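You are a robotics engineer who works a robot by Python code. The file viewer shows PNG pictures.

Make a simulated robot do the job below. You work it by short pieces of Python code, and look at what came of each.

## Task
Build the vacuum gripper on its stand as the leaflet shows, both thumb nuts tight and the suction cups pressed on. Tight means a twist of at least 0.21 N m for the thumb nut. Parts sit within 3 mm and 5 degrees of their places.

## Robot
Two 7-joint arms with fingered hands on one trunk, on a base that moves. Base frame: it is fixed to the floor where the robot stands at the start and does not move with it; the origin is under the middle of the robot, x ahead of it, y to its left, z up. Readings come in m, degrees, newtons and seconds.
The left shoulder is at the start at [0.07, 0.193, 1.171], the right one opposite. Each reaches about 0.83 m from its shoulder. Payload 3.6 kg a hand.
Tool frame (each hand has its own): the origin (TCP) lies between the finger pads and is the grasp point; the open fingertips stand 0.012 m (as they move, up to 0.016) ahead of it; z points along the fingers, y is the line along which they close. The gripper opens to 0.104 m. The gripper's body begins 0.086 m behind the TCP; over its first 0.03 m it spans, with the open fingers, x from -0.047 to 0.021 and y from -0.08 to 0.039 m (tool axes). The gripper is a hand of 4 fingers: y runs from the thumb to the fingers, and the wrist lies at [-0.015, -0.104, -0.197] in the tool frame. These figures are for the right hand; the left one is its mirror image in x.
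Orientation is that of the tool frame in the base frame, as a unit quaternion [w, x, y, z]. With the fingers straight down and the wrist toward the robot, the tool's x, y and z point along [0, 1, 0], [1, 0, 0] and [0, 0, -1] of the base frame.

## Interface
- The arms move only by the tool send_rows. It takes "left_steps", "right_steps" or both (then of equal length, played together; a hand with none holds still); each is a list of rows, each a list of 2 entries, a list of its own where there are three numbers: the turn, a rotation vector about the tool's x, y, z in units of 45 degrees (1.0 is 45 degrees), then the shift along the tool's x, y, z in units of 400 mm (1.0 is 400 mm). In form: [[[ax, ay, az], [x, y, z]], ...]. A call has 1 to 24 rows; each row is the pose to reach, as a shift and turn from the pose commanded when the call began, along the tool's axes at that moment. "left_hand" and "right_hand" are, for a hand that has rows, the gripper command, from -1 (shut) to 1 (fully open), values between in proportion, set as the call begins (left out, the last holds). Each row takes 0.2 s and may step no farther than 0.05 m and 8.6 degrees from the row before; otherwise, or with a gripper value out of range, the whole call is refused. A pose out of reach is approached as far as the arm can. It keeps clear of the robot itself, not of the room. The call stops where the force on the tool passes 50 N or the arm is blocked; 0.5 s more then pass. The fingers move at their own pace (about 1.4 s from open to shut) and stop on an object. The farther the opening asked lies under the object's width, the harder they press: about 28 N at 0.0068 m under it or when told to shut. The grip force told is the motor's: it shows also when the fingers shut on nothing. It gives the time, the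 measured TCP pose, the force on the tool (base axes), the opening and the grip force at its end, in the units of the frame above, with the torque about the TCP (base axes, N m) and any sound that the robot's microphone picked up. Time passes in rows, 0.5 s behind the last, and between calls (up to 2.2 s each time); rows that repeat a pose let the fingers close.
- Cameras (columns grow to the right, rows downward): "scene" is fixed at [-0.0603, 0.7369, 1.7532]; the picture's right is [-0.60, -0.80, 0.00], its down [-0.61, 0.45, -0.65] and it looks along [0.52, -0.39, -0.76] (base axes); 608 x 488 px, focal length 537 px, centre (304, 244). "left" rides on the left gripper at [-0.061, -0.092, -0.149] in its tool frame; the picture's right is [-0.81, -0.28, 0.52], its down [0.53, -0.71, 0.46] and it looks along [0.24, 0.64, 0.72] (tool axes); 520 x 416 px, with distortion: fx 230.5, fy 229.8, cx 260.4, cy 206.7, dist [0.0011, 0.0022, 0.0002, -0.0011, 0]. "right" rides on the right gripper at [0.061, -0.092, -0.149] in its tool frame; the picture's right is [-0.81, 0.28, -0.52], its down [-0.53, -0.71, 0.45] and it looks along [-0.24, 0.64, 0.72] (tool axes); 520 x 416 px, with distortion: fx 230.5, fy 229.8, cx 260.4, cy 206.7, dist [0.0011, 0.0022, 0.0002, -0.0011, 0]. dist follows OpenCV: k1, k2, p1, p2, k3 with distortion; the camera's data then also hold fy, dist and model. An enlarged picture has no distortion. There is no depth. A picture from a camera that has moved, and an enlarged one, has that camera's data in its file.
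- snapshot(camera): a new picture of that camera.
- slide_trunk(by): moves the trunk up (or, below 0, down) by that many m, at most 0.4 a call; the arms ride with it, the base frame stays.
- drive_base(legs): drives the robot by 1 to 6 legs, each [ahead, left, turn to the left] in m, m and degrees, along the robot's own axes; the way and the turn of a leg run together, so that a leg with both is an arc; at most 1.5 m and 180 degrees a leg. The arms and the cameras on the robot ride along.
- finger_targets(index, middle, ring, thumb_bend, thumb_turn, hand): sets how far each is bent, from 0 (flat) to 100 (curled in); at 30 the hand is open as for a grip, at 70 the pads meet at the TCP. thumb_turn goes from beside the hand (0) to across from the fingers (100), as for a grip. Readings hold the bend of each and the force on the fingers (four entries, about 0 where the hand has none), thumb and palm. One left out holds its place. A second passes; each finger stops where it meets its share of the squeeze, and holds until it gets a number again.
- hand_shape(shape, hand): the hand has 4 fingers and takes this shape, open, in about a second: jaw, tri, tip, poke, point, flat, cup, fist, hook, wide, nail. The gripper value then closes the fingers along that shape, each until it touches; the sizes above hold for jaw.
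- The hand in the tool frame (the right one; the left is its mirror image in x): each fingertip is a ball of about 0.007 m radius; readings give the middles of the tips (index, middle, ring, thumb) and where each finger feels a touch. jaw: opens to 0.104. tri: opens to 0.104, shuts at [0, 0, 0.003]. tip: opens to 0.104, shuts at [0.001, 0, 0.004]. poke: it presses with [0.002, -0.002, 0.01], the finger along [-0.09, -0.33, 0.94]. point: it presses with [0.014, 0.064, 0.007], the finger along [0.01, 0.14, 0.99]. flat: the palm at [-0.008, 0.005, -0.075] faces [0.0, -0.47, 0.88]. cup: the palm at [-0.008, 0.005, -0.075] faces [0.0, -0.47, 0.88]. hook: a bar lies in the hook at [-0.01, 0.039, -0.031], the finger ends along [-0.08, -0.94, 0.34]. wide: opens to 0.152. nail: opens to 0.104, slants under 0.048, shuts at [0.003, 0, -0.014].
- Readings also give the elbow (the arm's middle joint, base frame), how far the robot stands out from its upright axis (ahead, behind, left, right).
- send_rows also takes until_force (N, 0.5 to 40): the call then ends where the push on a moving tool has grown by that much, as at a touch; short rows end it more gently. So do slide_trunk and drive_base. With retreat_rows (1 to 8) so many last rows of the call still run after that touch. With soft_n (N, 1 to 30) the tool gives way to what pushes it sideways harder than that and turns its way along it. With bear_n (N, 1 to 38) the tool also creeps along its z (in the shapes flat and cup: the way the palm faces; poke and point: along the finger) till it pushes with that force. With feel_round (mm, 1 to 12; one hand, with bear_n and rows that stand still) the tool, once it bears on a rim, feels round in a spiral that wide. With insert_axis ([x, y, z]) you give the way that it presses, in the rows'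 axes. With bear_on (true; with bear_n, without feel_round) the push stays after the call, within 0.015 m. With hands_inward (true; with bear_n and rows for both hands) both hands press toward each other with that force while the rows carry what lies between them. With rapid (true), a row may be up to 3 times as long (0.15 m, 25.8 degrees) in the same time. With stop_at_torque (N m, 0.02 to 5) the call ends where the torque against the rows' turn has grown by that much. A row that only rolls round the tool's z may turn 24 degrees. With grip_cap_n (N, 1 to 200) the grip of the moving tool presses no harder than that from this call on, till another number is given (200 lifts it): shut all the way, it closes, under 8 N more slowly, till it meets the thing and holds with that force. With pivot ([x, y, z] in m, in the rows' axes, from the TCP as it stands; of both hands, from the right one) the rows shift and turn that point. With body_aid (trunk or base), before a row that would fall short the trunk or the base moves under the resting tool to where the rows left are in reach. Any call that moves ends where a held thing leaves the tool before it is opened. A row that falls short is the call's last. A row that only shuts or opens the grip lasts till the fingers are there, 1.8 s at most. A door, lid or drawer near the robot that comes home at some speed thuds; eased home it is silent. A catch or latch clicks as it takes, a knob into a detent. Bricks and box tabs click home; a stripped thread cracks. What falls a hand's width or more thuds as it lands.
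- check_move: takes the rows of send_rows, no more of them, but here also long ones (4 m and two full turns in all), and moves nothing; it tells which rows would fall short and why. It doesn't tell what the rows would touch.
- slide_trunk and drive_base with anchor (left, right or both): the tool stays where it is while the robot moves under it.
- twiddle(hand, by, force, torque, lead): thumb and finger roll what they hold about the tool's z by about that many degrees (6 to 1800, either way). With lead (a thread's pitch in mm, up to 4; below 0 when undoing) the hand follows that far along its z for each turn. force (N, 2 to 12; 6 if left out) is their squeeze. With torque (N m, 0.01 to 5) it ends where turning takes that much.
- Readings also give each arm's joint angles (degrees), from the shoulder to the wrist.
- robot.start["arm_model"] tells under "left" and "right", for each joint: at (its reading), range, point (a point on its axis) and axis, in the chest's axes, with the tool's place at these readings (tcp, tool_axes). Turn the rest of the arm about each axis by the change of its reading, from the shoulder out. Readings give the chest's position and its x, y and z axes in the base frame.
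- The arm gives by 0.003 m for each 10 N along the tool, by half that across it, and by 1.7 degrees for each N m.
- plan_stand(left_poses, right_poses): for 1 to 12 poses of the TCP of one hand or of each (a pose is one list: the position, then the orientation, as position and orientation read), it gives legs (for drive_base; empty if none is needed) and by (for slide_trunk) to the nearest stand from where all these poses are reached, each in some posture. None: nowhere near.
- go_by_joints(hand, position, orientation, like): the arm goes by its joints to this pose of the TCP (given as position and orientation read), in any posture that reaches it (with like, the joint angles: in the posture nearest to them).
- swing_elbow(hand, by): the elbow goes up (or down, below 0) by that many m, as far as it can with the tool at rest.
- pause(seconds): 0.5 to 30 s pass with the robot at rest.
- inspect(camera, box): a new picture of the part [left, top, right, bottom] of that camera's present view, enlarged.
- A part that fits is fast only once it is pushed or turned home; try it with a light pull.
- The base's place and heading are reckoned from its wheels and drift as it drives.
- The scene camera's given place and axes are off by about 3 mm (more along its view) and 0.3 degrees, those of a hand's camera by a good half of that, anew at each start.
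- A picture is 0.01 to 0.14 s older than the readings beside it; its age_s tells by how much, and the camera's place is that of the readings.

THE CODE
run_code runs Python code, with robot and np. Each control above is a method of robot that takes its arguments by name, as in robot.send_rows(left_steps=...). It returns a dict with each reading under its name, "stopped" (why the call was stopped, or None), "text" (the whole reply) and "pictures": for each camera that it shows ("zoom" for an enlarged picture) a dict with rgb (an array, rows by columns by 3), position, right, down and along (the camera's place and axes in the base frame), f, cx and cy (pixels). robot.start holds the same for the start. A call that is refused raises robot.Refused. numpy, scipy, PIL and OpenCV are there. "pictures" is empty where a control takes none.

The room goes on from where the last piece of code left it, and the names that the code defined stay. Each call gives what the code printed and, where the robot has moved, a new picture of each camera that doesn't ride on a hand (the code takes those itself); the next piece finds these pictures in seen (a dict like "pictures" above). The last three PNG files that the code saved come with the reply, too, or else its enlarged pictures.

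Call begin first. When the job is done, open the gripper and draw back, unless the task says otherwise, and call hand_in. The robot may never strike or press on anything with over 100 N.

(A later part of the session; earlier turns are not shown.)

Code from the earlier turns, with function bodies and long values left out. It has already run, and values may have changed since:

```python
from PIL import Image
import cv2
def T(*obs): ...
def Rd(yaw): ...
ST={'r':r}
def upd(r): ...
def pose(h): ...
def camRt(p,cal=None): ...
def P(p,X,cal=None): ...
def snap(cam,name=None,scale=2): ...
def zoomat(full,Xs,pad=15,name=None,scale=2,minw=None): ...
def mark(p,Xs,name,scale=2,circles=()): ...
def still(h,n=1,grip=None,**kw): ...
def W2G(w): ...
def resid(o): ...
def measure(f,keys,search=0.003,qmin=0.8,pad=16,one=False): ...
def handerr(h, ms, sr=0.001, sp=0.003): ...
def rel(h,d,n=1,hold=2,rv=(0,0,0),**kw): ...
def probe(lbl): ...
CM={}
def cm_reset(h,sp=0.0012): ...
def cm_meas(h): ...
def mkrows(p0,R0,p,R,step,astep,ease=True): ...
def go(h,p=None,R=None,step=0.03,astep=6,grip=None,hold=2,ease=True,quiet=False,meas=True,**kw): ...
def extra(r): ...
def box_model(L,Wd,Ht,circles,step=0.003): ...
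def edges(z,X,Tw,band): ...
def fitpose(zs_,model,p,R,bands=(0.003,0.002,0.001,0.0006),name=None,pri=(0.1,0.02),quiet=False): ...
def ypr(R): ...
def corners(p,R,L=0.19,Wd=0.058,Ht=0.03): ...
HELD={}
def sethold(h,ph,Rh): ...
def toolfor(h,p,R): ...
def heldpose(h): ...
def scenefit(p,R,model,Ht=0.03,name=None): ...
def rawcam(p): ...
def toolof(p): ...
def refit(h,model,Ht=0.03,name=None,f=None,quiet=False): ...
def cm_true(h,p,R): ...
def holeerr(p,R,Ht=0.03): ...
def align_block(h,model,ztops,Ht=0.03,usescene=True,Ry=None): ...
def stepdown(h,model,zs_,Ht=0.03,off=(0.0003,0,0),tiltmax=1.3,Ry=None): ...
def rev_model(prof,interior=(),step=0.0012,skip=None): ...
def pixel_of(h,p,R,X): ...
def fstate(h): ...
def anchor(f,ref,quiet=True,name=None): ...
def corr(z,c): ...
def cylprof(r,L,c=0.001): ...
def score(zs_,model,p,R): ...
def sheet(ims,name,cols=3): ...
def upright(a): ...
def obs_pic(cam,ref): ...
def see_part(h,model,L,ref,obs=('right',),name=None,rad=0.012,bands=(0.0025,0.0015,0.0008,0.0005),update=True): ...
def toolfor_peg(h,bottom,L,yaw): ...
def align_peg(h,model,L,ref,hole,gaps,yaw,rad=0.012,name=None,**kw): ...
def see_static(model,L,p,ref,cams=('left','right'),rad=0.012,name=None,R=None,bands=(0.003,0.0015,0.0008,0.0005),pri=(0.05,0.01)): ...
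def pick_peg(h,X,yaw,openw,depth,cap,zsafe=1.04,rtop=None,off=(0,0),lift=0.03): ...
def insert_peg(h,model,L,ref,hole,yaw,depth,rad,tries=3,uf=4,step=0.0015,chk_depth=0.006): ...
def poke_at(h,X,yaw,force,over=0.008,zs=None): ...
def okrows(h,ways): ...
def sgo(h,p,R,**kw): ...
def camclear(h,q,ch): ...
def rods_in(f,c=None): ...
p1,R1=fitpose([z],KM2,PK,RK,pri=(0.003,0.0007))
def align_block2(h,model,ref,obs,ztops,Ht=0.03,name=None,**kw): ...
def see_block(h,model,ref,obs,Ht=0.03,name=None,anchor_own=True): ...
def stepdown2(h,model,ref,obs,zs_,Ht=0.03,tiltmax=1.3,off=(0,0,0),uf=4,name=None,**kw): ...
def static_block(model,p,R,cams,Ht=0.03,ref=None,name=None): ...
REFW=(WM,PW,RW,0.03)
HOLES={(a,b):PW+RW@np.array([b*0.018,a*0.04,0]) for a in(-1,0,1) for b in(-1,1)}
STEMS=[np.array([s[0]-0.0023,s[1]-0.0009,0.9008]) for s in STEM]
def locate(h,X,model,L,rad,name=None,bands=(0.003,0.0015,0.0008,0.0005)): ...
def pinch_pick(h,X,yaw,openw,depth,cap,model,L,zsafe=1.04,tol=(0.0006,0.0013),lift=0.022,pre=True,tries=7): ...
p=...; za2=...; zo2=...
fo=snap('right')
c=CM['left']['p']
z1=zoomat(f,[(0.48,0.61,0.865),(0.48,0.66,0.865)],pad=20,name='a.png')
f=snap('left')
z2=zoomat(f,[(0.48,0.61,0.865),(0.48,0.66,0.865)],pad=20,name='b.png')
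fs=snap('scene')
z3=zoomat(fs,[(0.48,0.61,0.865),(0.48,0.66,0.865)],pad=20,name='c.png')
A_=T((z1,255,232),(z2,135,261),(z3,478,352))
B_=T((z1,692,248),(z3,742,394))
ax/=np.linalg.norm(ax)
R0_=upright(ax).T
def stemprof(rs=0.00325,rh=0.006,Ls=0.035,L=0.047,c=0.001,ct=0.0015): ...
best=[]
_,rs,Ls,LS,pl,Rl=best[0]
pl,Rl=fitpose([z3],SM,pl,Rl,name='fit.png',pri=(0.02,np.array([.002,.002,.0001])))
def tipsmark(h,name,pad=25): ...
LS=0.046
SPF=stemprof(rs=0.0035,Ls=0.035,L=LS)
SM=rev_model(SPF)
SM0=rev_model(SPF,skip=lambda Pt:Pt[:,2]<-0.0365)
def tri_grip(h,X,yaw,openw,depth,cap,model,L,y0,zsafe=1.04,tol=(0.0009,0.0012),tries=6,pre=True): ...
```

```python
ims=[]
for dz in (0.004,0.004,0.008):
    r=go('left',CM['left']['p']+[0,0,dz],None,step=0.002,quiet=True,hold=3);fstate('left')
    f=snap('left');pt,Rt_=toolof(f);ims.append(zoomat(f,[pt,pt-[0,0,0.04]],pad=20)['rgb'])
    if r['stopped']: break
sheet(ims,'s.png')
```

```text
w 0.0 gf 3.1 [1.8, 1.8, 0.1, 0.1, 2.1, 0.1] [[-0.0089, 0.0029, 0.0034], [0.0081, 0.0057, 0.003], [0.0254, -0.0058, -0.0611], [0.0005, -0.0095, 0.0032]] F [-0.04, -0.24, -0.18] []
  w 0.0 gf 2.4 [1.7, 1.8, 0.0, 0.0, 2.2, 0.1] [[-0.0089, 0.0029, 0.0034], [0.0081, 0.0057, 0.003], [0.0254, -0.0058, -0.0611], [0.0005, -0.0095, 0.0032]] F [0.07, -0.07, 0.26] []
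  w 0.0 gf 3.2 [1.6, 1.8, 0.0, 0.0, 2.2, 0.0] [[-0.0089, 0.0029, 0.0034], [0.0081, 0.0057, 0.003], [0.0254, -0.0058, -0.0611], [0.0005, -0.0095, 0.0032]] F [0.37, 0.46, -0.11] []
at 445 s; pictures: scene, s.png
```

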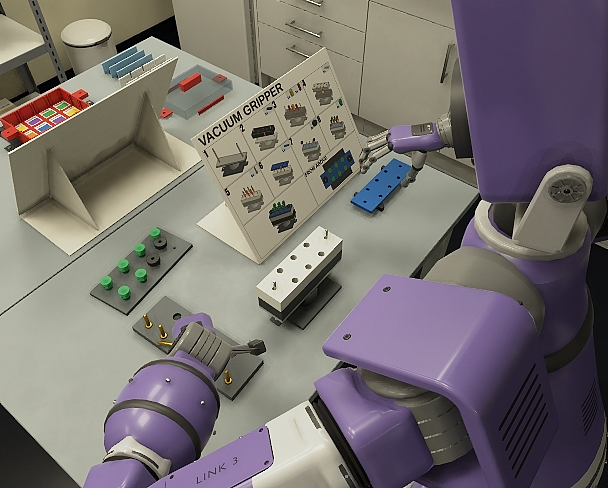

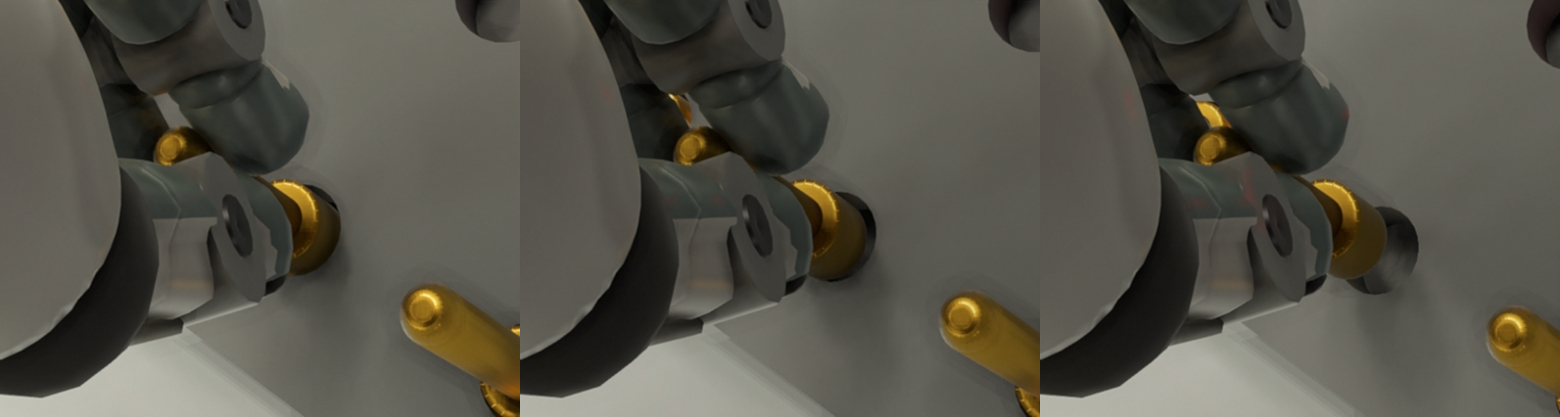

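```python
Y=HOLES[(-1,1)]
c=CM['left']['p'];sgo('left',(c[0]+0.02,c[1],1.055),None,quiet=True,step=0.025)
sgo('left',(Y[0],Y[1],1.055),-15,quiet=True,step=0.025)
go('left',(Y[0],Y[1],1.018),-15,hold=3,step=0.015);fstate('left')
f=snap('left');fo=snap('right');p,R=heldpose('left')
za2=corr(zoomat(f,[p,p-[0,0,0.045]],pad=20),anchor(f,REFW,quiet=False));zo2=corr(zoomat(fo,[p,p-[0,0,0.045]],pad=8),anchor(fo,REFW,quiet=False))
best=[]
for rs in(0.00325,0.0035):
  for rh in (0.0058,0.006):
   for Ls,L in((0.034,0.046),(0.035,0.046),(0.034,0.045)):
    m=rev_model(stemprof(rs=rs,rh=rh,Ls=Ls,L=L));p2,R2=fitpose([za2,zo2],m,p,np.eye(3),quiet=True);best.append((score([za2,zo2],m,p2,R2),rs,rh,Ls,L,p2,R2))
best.sort(key=lambda b:-b[0]);print([(round(float(b[0]),2),)+b[1:5] for b in best[:6]])
_,rs,rh,Ls,LS,p1,R1=best[0];SPF=stemprof(rs=rs,rh=rh,Ls=Ls,L=LS);SM=rev_model(SPF);SM0=rev_model(SPF,skip=lambda Pt:Pt[:,2]<-0.0365)
p1,R1=fitpose([za2,zo2],SM,p1,R1,name='fit.png');print(p1,np.degrees(R1[:2,2]),p)
```

```text
Traceback (most recent call last):
  File "code82", line 3, in <module>
    c=CM['left']['p'];sgo('left',(c[0]+0.02,c[1],1.055),None,quiet=True,step=0.025)
                      ~~~^^^^^^^^^^^^^^^^^^^^^^^^^^^^^^^^^^^^^^^^^^^^^^^^^^^^^^^^^^
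  File "code64", line 8, in sgo
    if not okrows(h,[(p,R)]): raise RuntimeError('not in reach')
           ~~~~~~^^^^^^^^^^^
  File "code64", line 3, in okrows
    t=chk(h,ways).split('\n')[0]
      ~~~^^^^^^^^
  File "code15", line 39, in chk
    rows.append([list(map(float,Rot.from_matrix(R0.T@R).as_rotvec(degrees=True)/45)),list(map(float,R0.T@(np.array(p)-p0)/0.4))])
                                                ~~~~^~
ValueError: matmul: Input operand 1 does not have enough dimensions (has 0, gufunc core with signature (n?,k),(k,m?)->(n?,m?) requires 1)
at 445 s; pictures: none, as the robot has not moved
```

```python
def sgo(h,p,R=None,**kw):
    if R is None: R=CM[h]['R']
    if np.isscalar(R): R=Rd(R)
    if not okrows(h,[(p,R)]): raise RuntimeError('not in reach')
    return go(h,p,R,**kw)
Y=HOLES[(-1,1)]
c=CM['left']['p'];sgo('left',(c[0]+0.02,c[1],1.055),None,quiet=True,step=0.025)
sgo('left',(Y[0],Y[1],1.055),-15,quiet=True,step=0.025)
go('left',(Y[0],Y[1],1.018),-15,hold=3,step=0.015);fstate('left')
f=snap('left');fo=snap('right');p,R=heldpose('left')
za2=corr(zoomat(f,[p,p-[0,0,0.045]],pad=20),anchor(f,REFW,quiet=False));zo2=corr(zoomat(fo,[p,p-[0,0,0.045]],pad=8),anchor(fo,REFW,quiet=False))
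best=[]
for rs in(0.00325,0.0035):
  for rh in (0.0058,0.006):
   for Ls,L in((0.034,0.046),(0.035,0.046),(0.034,0.045)):
    m=rev_model(stemprof(rs=rs,rh=rh,Ls=Ls,L=L));p2,R2=fitpose([za2,zo2],m,p,np.eye(3),quiet=True);best.append((score([za2,zo2],m,p2,R2),rs,rh,Ls,L,p2,R2))
best.sort(key=lambda b:-b[0]);print([(round(float(b[0]),2),)+b[1:5] for b in best[:6]])
_,rs,rh,Ls,LS,p1,R1=best[0];SPF=stemprof(rs=rs,rh=rh,Ls=Ls,L=LS);SM=rev_model(SPF);SM0=rev_model(SPF,skip=lambda Pt:Pt[:,2]<-0.0365)
p1,R1=fitpose([za2,zo2],SM,p1,R1,name='fit.png');print(p1,np.degrees(R1[:2,2]),p)
```

```text
left [0.4741 0.3194 1.0159] d=[ 1.  -1.2 -2.1] 0.2deg F=[-0.04, -0.2, 0.09] M=[0.01, 0.05, -0.04] w=0.0 gf=3.1 q=[85, 14, -93, 112, 39, -76, 73]
  w 0.0 gf 3.1 [1.9, 1.9, 0.0, 0.0, 2.1, 0.0] [[-0.0089, 0.0029, 0.0034], [0.0081, 0.0057, 0.003], [0.0254, -0.0058, -0.0611], [0.0005, -0.0095, 0.0032]] F [-0.04, -0.2, 0.09] []
fit: 280/393 inliers, rms 0.086 mm
 anchor left [ 1.3  1.1 -0.5] [ 0.07 -0.06  0.15]
fit: 435/463 inliers, rms 0.066 mm
 anchor right [-1.9  0.3 -0.2] [0.15 0.15 0.17]
[(0.39, 0.0035, 0.0058, 0.034, 0.045), (0.39, 0.00325, 0.0058, 0.034, 0.046), (0.37, 0.0035, 0.0058, 0.034, 0.046), (0.36, 0.0035, 0.0058, 0.035, 0.046), (0.36, 0.00325, 0.006, 0.034, 0.045), (0.36, 0.0035, 0.006, 0.035, 0.046)]
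fit: 107/185 inliers, rms 0.072 mm
[0.4752 0.3202 1.0216] [-1.1784  0.9431] [0.4753 0.3195 1.0227]
at 453 s; pictures: scene, fit.png
```

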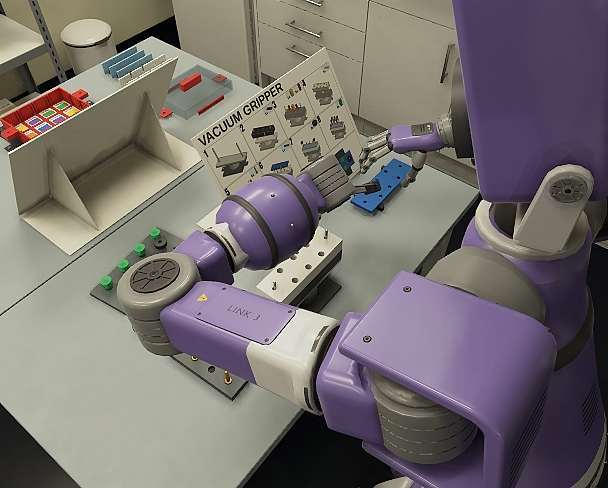

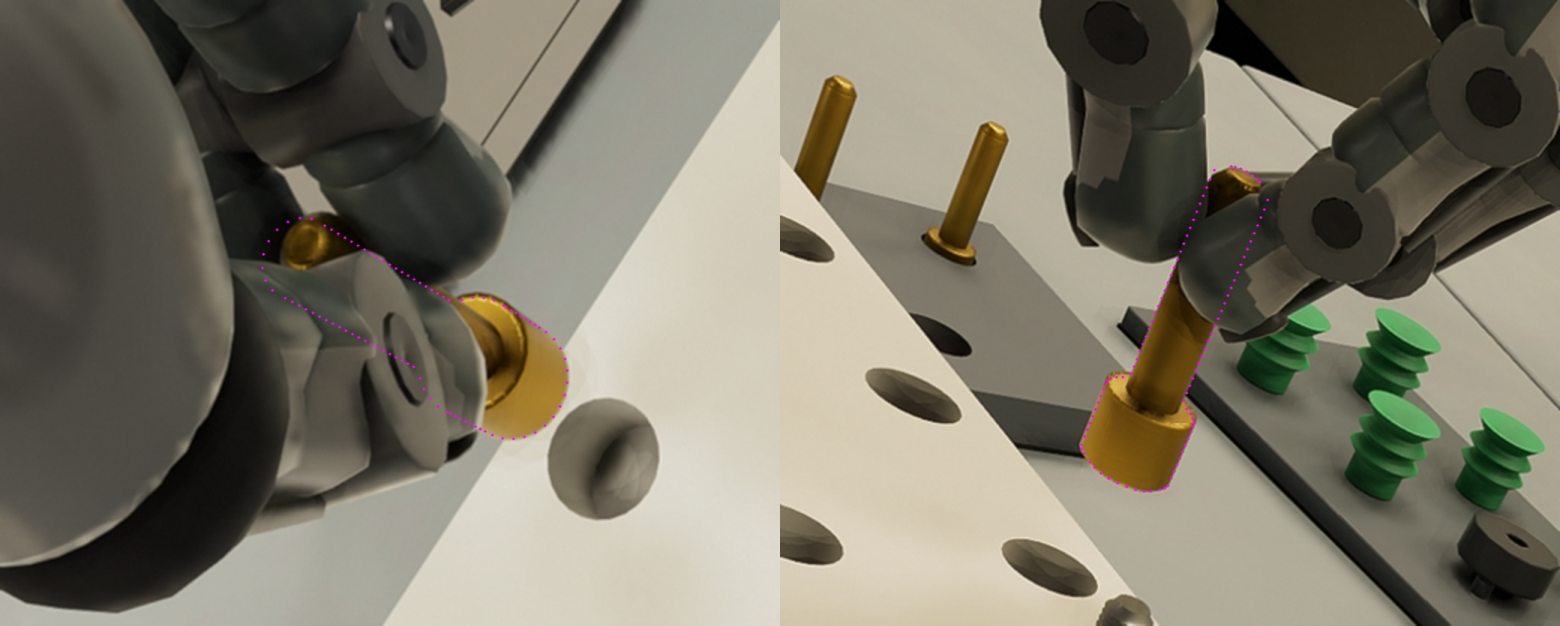

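```python
def brass(z):
    a=np.asarray(z['rgb']).astype(np.float32);s=(a[...,0]-a[...,2])/(a[...,0]+a[...,2]+12)
    s=np.clip((s-0.2)/0.35,0,1);z=dict(z);z['orig']=z['rgb'];z['rgb']=np.repeat((((4.5+12*s)**2-20))[...,None],3,2);return z
def overlay(Z,model,p,R,name):
    ims=[]
    for z in Z:
        im=cv2.resize(np.asarray(z.get('orig',z['rgb'])).astype(np.uint8),None,fx=1.5,fy=1.5,interpolation=cv2.INTER_CUBIC)
        Pt,_=model(R.T@(camRt(z)[1]-p))
        for u,v in P(z,Pt@R.T+p)*1.5-0.5: cv2.circle(im,(int(u*16),int(v*16)),16,(255,0,255),-1,cv2.LINE_AA,4)
        ims.append(im)
    if name: sheet(ims,name,2)
    return ims
Zb=[brass(za2),brass(zo2)]
best=[]
for rs in(0.00325,0.0035):
  for rh in (0.0058,0.006):
   for Ls,L in((0.034,0.046),(0.035,0.046),(0.034,0.045),(0.033,0.045)):
    m=rev_model(stemprof(rs=rs,rh=rh,Ls=Ls,L=L,ct=0.0017));p2,R2=fitpose(Zb,m,p,np.eye(3),quiet=True);best.append((score(Zb,m,p2,R2),rs,rh,Ls,L,p2,R2))
best.sort(key=lambda b:-b[0]);print([(round(float(b[0]),2),)+b[1:5] for b in best[:6]])
_,rs,rh,Ls,LS,p1,R1=best[0];SPF=stemprof(rs=rs,rh=rh,Ls=Ls,L=LS,ct=0.0017);SM=rev_model(SPF);SM0=rev_model(SPF,skip=lambda Pt:Pt[:,2]<-0.0365)
p1,R1=fitpose(Zb,SM,p1,R1,name='a.png');print(p1,np.degrees(R1[:2,2]),p);overlay(Zb,SM,p1,R1,'fit.png');
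```

```text
[(0.33, 0.00325, 0.0058, 0.033, 0.045), (0.31, 0.00325, 0.0058, 0.034, 0.045), (0.3, 0.00325, 0.0058, 0.035, 0.046), (0.28, 0.00325, 0.0058, 0.034, 0.046), (0.22, 0.00325, 0.006, 0.034, 0.045), (0.2, 0.0035, 0.0058, 0.034, 0.045)]
fit: 99/130 inliers, rms 0.067 mm
[0.4746 0.3192 1.0218] [-1.9919 -0.4266] [0.4753 0.3195 1.0227]
at 453 s; pictures: a.png, fit.png
```

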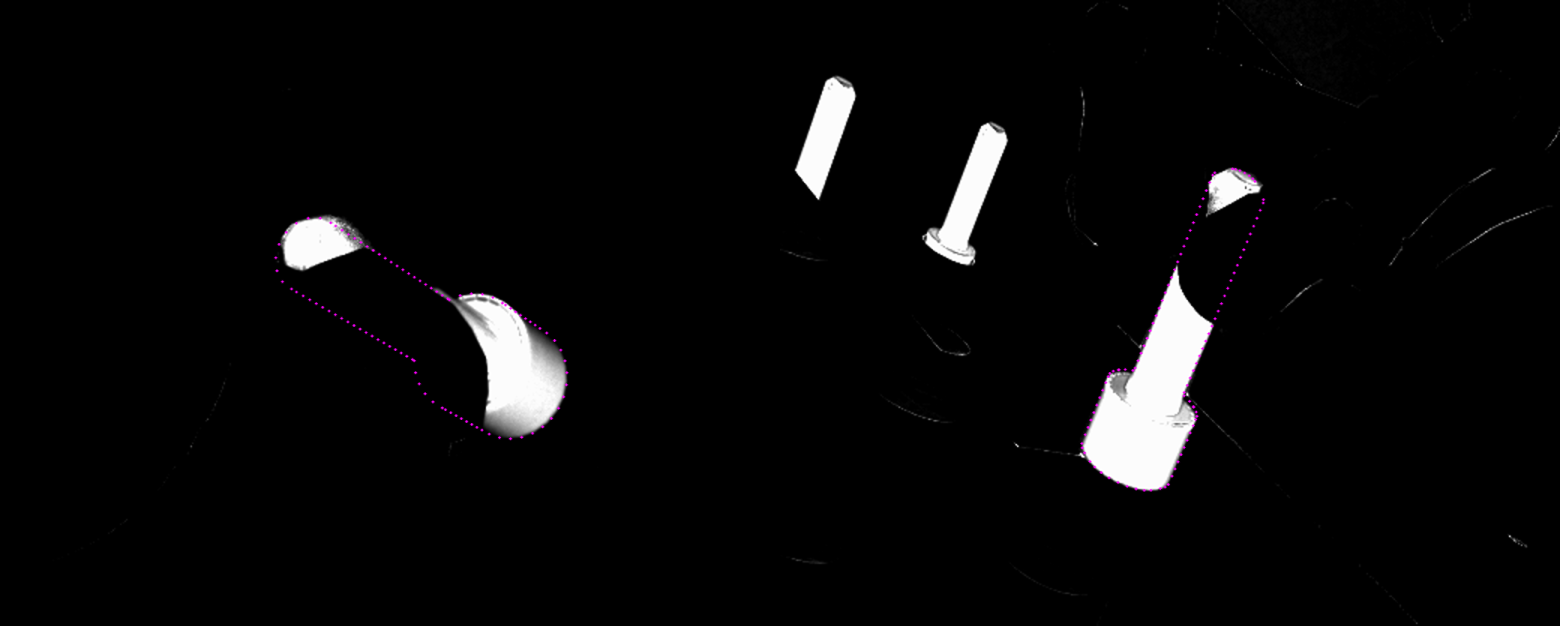

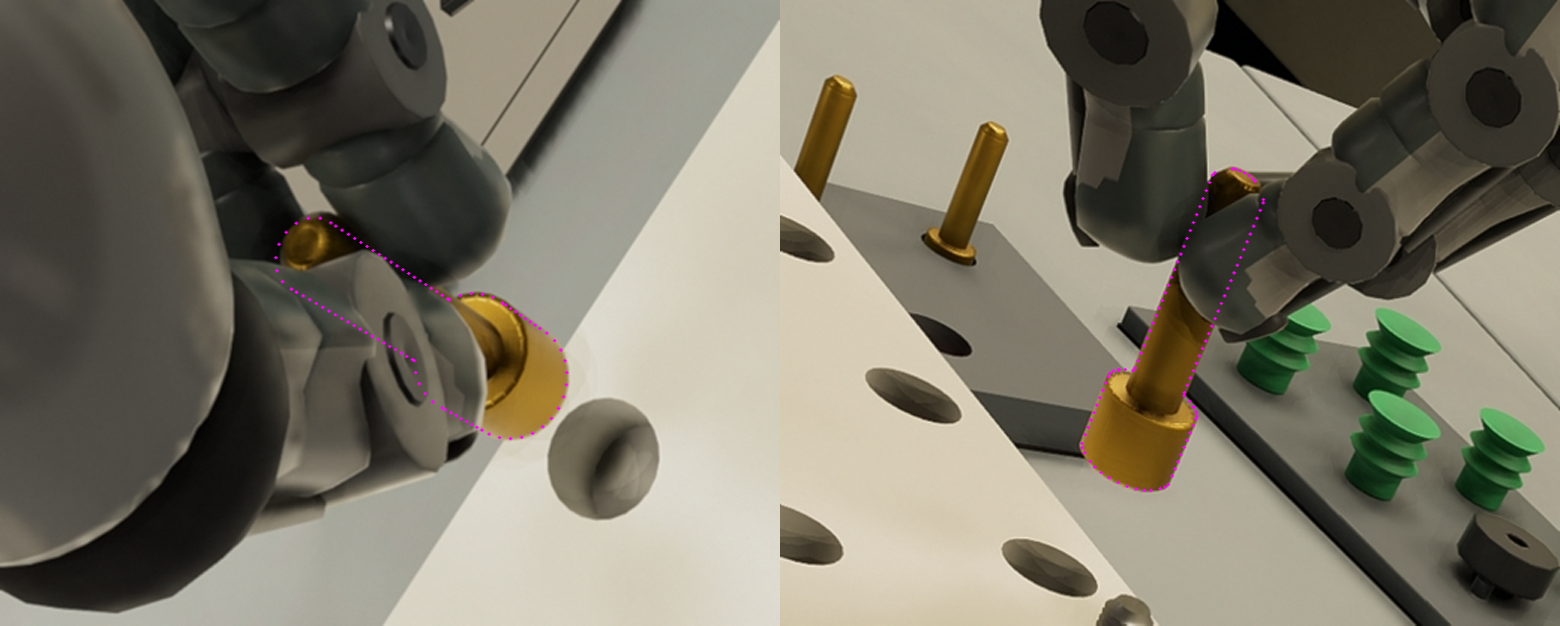

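```python
LS=0.045;SPF=stemprof(rs=0.0033,rh=0.00585,Ls=0.0335,L=LS,ct=0.0017);SM=rev_model(SPF);SM0=rev_model(SPF,skip=lambda Pt:Pt[:,2]<-0.035)
FILT=[None]
def see_part(h,model,L,ref,obs=('right',),name=None,rad=0.012,bands=(0.0025,0.0015,0.0008,0.0005),update=True,pri=(0.1,0.01)):
    f=snap(h);c=anchor(f,ref);pt,Rt_=toolof(corr(f,c));o,Ro=HELD[h];p,R=pt+Rt_@o,Rt_@Ro
    box=[p+R@np.array([a*rad,b*rad,-c_*L]) for a in(-1,1) for b in(-1,1) for c_ in(0,1)]
    Z=[corr(zoomat(f,box,pad=8),c)]
    for cam in obs:
        fo=snap(cam);co=anchor(fo,ref);Z.append(corr(zoomat(fo,box,pad=5),co))
    if FILT[0]: Z=[FILT[0](z) for z in Z]
    m=model(p,R) if getattr(model,'dyn',False) else model
    p1,R1=fitpose(Z,m,p,R,bands=bands,quiet=True,pri=pri)
    sc=[round(float(score([z],m,p1,R1)),2) for z in Z]
    ST['ov']=overlay(Z,m,p1,R1,name);ST['anch']=np.linalg.norm(pt-pose(h)[0])
    if update: HELD[h]=(Rt_.T@(p1-pt),Rt_.T@R1)
    return p1,R1,pt,Rt_,sc
def above(prof,zplane):
    def mk(p,R): return rev_model(prof,skip=lambda Pt:(Pt@R.T+p)[:,2]<zplane+0.0005)
    mk.dyn=True;return mk
def soft_insert(h,prof,L,ref,hole,pose_for,depths,rad=0.006,tries=4,name='fit.png',**kw):
    m=above(prof,hole[2]);i=0;fails=0
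    while i<len(depths):
        d=depths[i]
        r=go(h,*pose_for(hole-[0,0,d]),step=0.001,ease=False,meas=False,quiet=True,hold=2,until_force=2.5)
        o0=HELD[h][0].copy()
        p,R,pt,Rt_,sc=see_part(h,m,L,ref,rad=rad,name=name,**kw);b=p-L*R[:,2]-hole;slip=(HELD[h][0]-o0)
        print(f'  depth {d*1000:.1f}: bottom',(b*1000).round(1),'tilt',np.degrees(R[:2,2]).round(1),'slip',(slip*1000).round(1),sc)
        if b[2]>-0.0012 and (d>0.0025 or r['stopped'] or np.linalg.norm(slip)>0.001):
            fails+=1
            if fails>tries: return False
            go(h,CM[h]['p']+[0,0,0.004],None,step=0.002,quiet=True,meas=False)
            for g in(0.004,0.002):
                go(h,*pose_for(hole+[0,0,g]),step=0.004,meas=False,quiet=True,hold=3)
                p,R,pt,Rt_,sc=see_part(h,m,L,ref,rad=rad,name=name,**kw);cm_true(h,pt,Rt_);print('   realign',((p-L*R[:,2]-hole)*1000).round(1),np.degrees(R[:2,2]).round(1),sc)
            i=0;continue
        if r['stopped']: return b[2]<-0.004
        i+=1
    return b[2]<-0.004
FILT[0]=brass
pt,Rt_=toolof(za2);HELD['left']=(Rt_.T@(p1-pt),Rt_.T@R1);cm_true('left',pt,Rt_)
align_peg('left',SM,LS,REFW,Y,[0.010,0.004,0.006,0.003],-15,rad=0.006,name='a.png')
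ok=soft_insert('left',SPF,LS,REFW,Y,lambda b:toolfor_peg('left',b,LS,-15),[0.002,0.005,0.008]);print(ok);fstate('left')
```

```text
gap 10: bottom-hole [-0.8  0.5 10.1] tilt [-0.3 -0.7] score [0.17, 0.48] inhand [ 0.4  1.  -4.9]
  gap 4: bottom-hole [-0.8 -0.   3.5] tilt [ 0.1 -0.4] score [0.16, 0.44] inhand [ 0.4  1.  -4.9]
  gap 6: bottom-hole [-0.2  0.8  6.2] tilt [ 0.1 -0.2] score [0.14, 0.47] inhand [ 0.6  1.  -4.8]
  gap 3: bottom-hole [-0.8  0.1  3.2] tilt [ 0.2 -0.2] score [0.17, 0.45] inhand [ 0.6  1.1 -4.8]
  depth 2.0: bottom [-0.5  0.  -1.5] tilt [-0.1 -0.2] slip [-0.1  0.  -0. ] [0.15, 0.51]
  depth 5.0: bottom [-0.6 -0.  -5.3] tilt [-0.  -0.3] slip [-0.1 -0.1 -0.1] [0.17, 0.53]
  depth 8.0: bottom [-0.3 -0.2 -7.7] tilt [ 0.5 -0.2] slip [0.1 0.1 0.1] [0.19, 0.54]
True
  w 0.0 gf 2.9 [1.8, 1.9, 0.0, 0.0, 2.0, 0.1] [[-0.0089, 0.0029, 0.0034], [0.0081, 0.0057, 0.003], [0.0254, -0.0058, -0.0611], [0.0005, -0.0095, 0.0032]] F [-0.21, -0.25, -0.83] []
at 461 s; pictures: scene, a.png, fit.png
```

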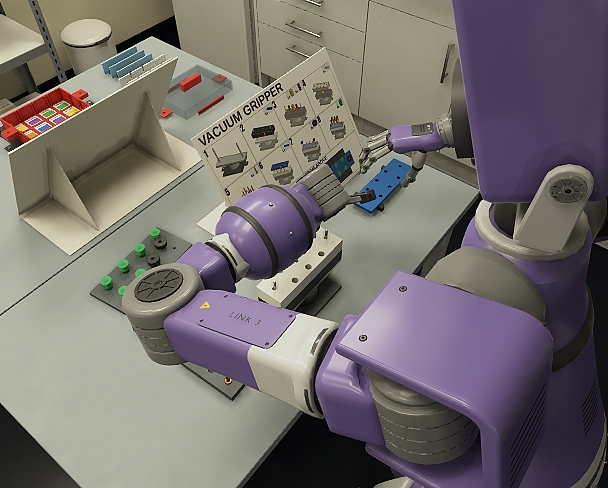

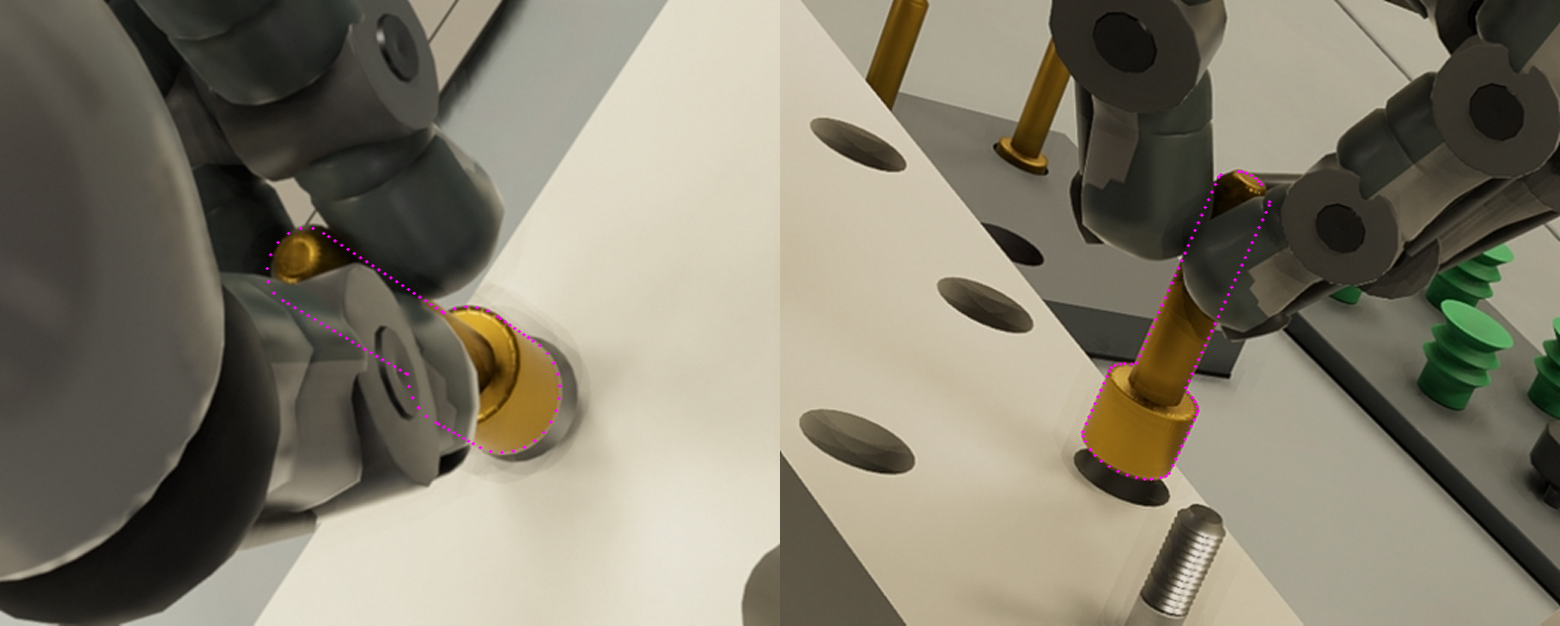

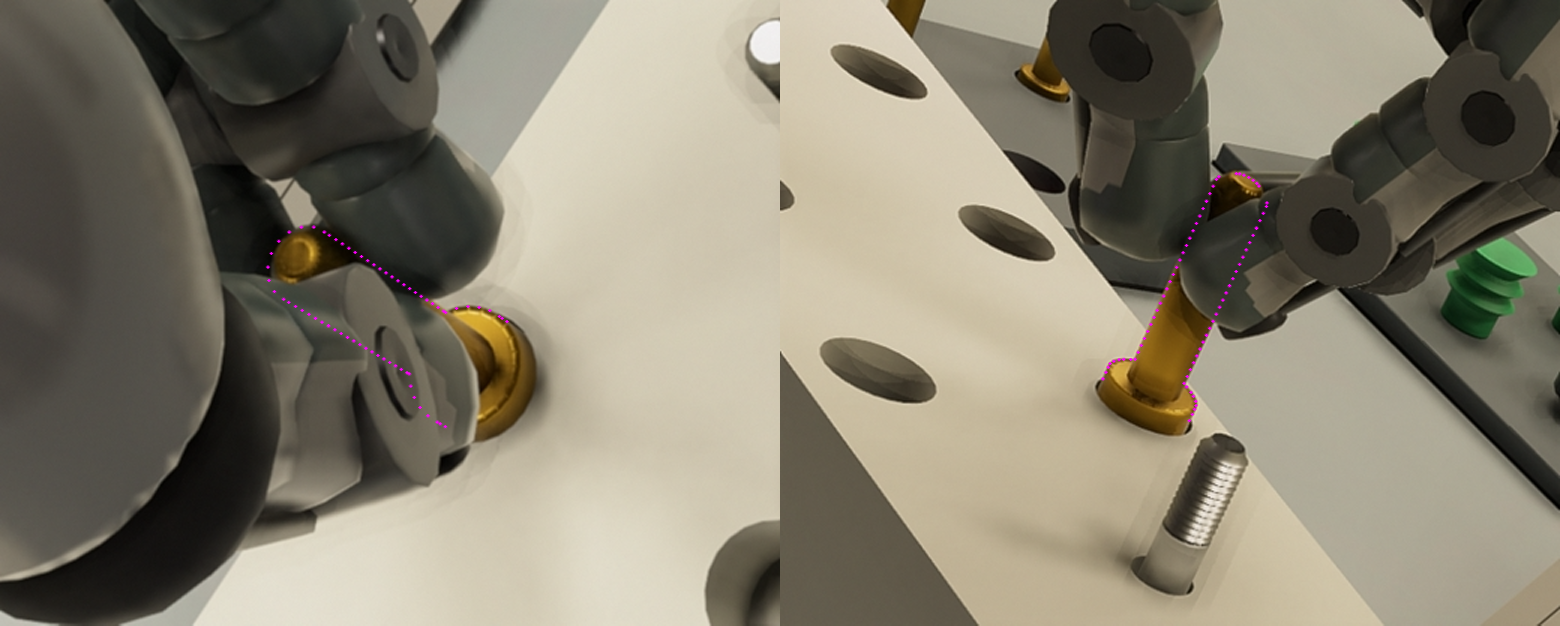

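```python
def release_up(h,w,z):
    still(h,3,W2G(w));fstate(h)
    c=CM[h]['p'];go(h,c+[0,0,0.02],None,step=0.008,quiet=True,hold=0,meas=False);go(h,(c[0],c[1],z),None,step=0.02,quiet=True)
def check_stem(key,cams=('left','right'),name='chk.png'):
    Y=HOLES[key];p=Y+[0,0,0.0335];m=rev_model(SPF,skip=lambda Pt:Pt[:,2]<-0.031)
    box=[p+np.array([a*0.006,b*0.006,-c_*0.035]) for a in(-1,1) for b in(-1,1) for c_ in(0,1)];Z=[]
    for cam in cams:
        fo=snap(cam);Z.append(brass(corr(zoomat(fo,box,pad=5),anchor(fo,REFW))))
    p1,R1=fitpose(Z,m,p,np.eye(3),quiet=True);ims=overlay(Z,m,p1,R1,name)
    print(' stem',key,'top-hole',((p1-Y)*1000).round(1),'tilt',np.degrees(R1[:2,2]).round(1),[round(float(score([z],m,p1,R1)),2) for z in Z]);return p1,R1
go('left',*toolfor_peg('left',Y-[0,0,0.0105],LS,-15),step=0.001,ease=False,meas=False,until_force=2.5)
release_up('left',0.02,1.055)
go('left',(0.46,0.40,1.055),-15,hold=3,quiet=True)
check_stem((-1,1));
```

```text
left [0.4724 0.3204 0.988 ] d=[0.7 0.1 0.3] 0.4deg F=[0.35, 0.71, 0.04] M=[0.02, 0.0, -0.04] w=0.0 gf=3.2 q=[82, 14, -94, 110, 37, -74, 72]
  w 0.0204 gf 0.0 [0.0, 0.0, 0.0, 0.1, 0.0, 0.1] [[-0.0088, 0.0171, 0.0038], [0.0074, 0.0169, 0.0036], [0.0251, -0.007, -0.0547], [0.0003, -0.0183, 0.0031]] F [-0.15, -0.15, -0.18] []
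 stem (-1, 1) top-hole [ 0.3 -0.1 33.4] tilt [0.1 0.1] [0.67, 0.86]
at 467 s; pictures: scene, chk.png
```

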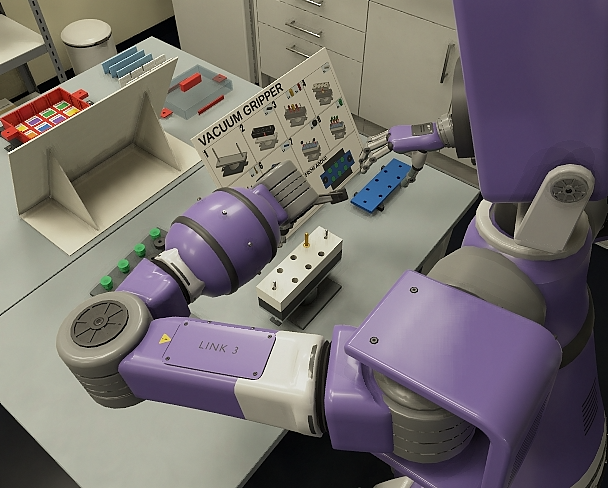

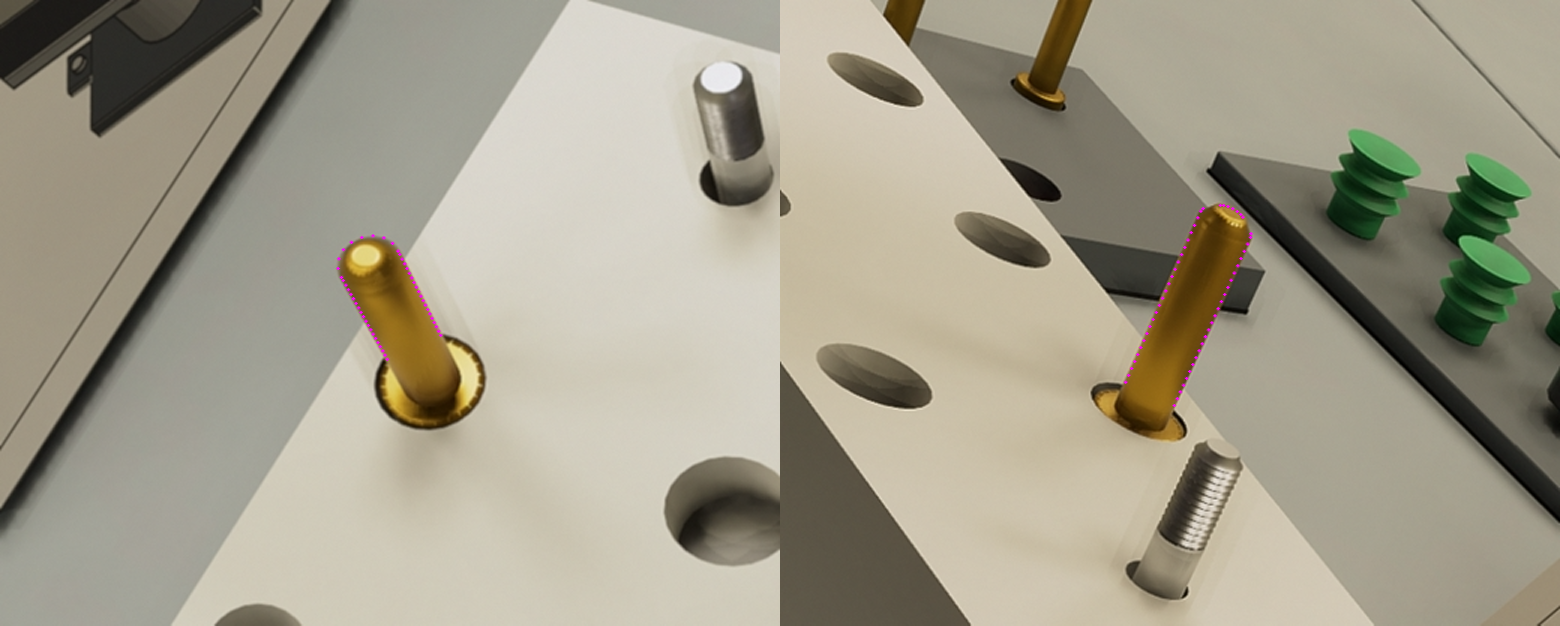

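```python
def do_stem(i,key,yaw=-15):
    Y=HOLES[key];FILT[0]=brass
    if not tri_grip('left',STEMS[i],yaw,0.022,0.006,4,SM0,0.036,0.0015,zsafe=1.055): return False
    ff=ST['r']['left_finger forces'];tp=np.array(ST['r']['left_fingertips'])
    if min(ff[0],ff[1],ff[4])<0.8 or tp[3,1]>-0.007: print('GRIP DOUBTFUL');tipsmark('left','a.png');return False
    r=go('left',CM['left']['p']+[0,0,0.018],None,step=0.002,quiet=True,ease=False);fstate('left')
    ff=ST['r']['left_finger forces'];tp2=np.array(ST['r']['left_fingertips'])
    if r['stopped'] or min(ff[0],ff[1],ff[4])<0.8 or tp2[3,1]>-0.007: print('LOST?');tipsmark('left','a.png');return False
    c=CM['left']['p'];sgo('left',(c[0]+0.01,c[1],1.055),None,quiet=True,step=0.025)
    sgo('left',(Y[0],Y[1],1.055),yaw,quiet=True,step=0.025)
    o=HELD['left'][0];HELD['left']=(np.array([0.0004,0.001,o[2]+0.001]),HELD['left'][1])
    align_peg('left',SM,LS,REFW,Y,[0.016,0.008,0.004,0.006,0.003],yaw,rad=0.006,name='a.png')
    if not soft_insert('left',SPF,LS,REFW,Y,lambda b:toolfor_peg('left',b,LS,yaw),[0.002,0.005,0.008]): print('NOT IN');return False
    go('left',*toolfor_peg('left',Y-[0,0,0.0105],LS,yaw),step=0.001,ease=False,meas=False,until_force=2.5,quiet=True)
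    release_up('left',0.02,1.055)
    go('left',(0.46,0.42,1.055),-15,hold=3,quiet=True)
    check_stem(key);return True
print(do_stem(1,(0,1)))
```

```text
seen [-0.3 -0.2  0. ] 0.54
   in tool [ 1.4 -0.1 -3.8] 0.65
   in tool [ 0.9 -0.  -5.8] 0.67
  w 0.0001 gf 3.1 [1.8, 1.5, 0.1, 0.0, 1.9, 0.0] [[-0.009, 0.0063, 0.0032], [0.0091, 0.0037, 0.0027], [0.0249, -0.0048, -0.0612], [0.0001, -0.0069, 0.0029]] F [0.03, 0.09, 0.2] []
GRIP DOUBTFUL
False
at 478 s; pictures: scene, pre.png, a.png
```

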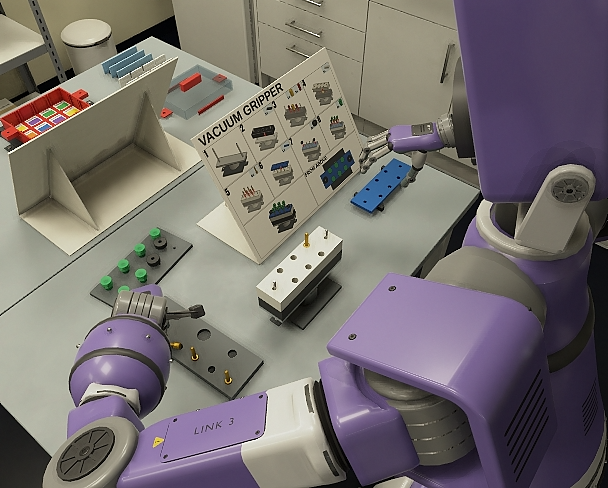

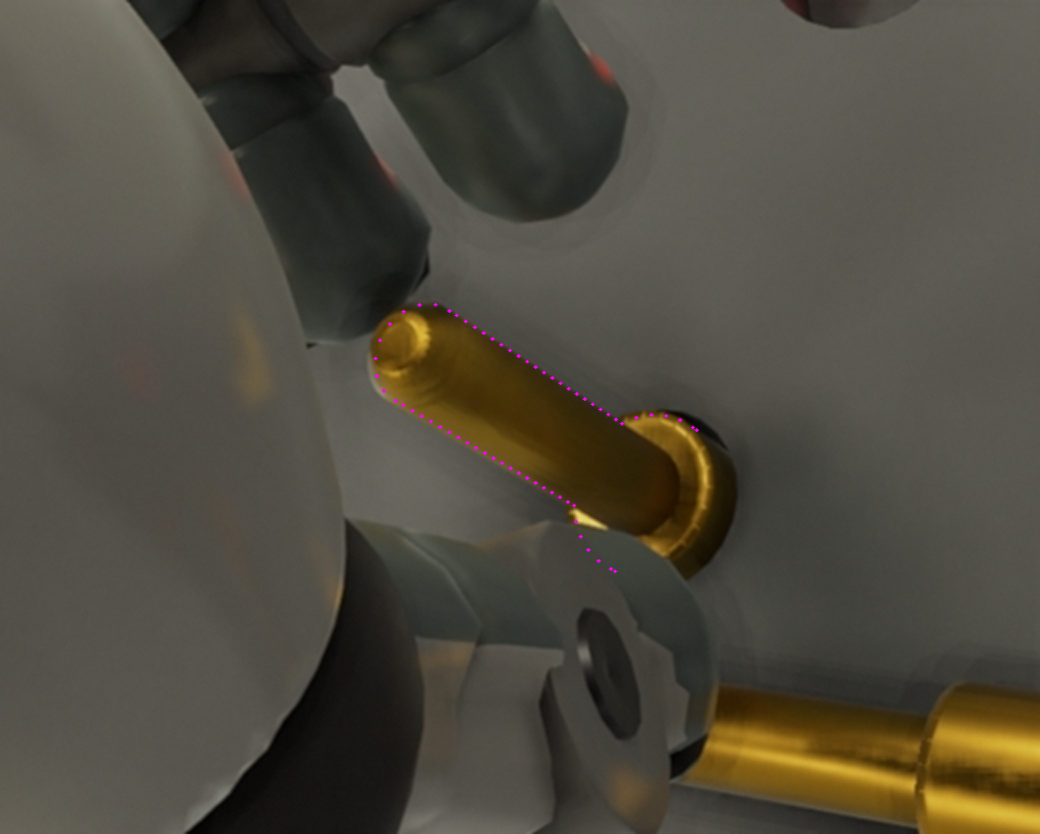

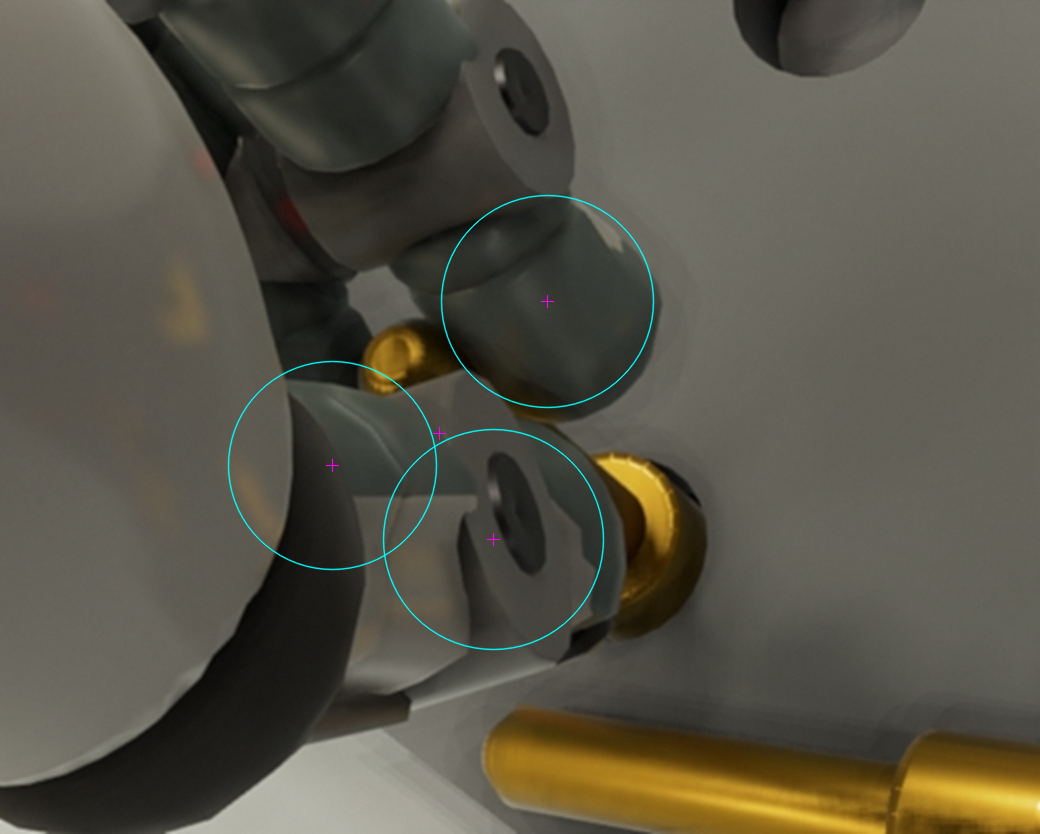

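```python
still('left',3,W2G(0.022))
go('left',CM['left']['p']+[0,0,0.036],None,step=0.012,quiet=True,hold=3)
ok=tri_grip('left',STEMS[1],-15,0.022,0.006,4,SM0,0.036,0.0003,pre=False,tol=(0.0007,0.001))
tipsmark('left','a.png');
```

```text
seen [-0.6 -2.2  0. ] 0.21
   in tool [-0.7  1.7 -5.3] 0.16
   in tool [ 0.4  0.3 -4.6] 0.18
  w 0.0001 gf 2.8 [0.1, 0.8, 0.1, 0.0, 0.0, 0.0] [[-0.0078, 0.0018, 0.0043], [0.0087, 0.0018, 0.0036], [0.0252, -0.0057, -0.0596], [-0.0001, -0.0071, 0.0026]] F [-0.05, 0.24, 0.1] []
at 486 s; pictures: scene, pre.png, a.png
```

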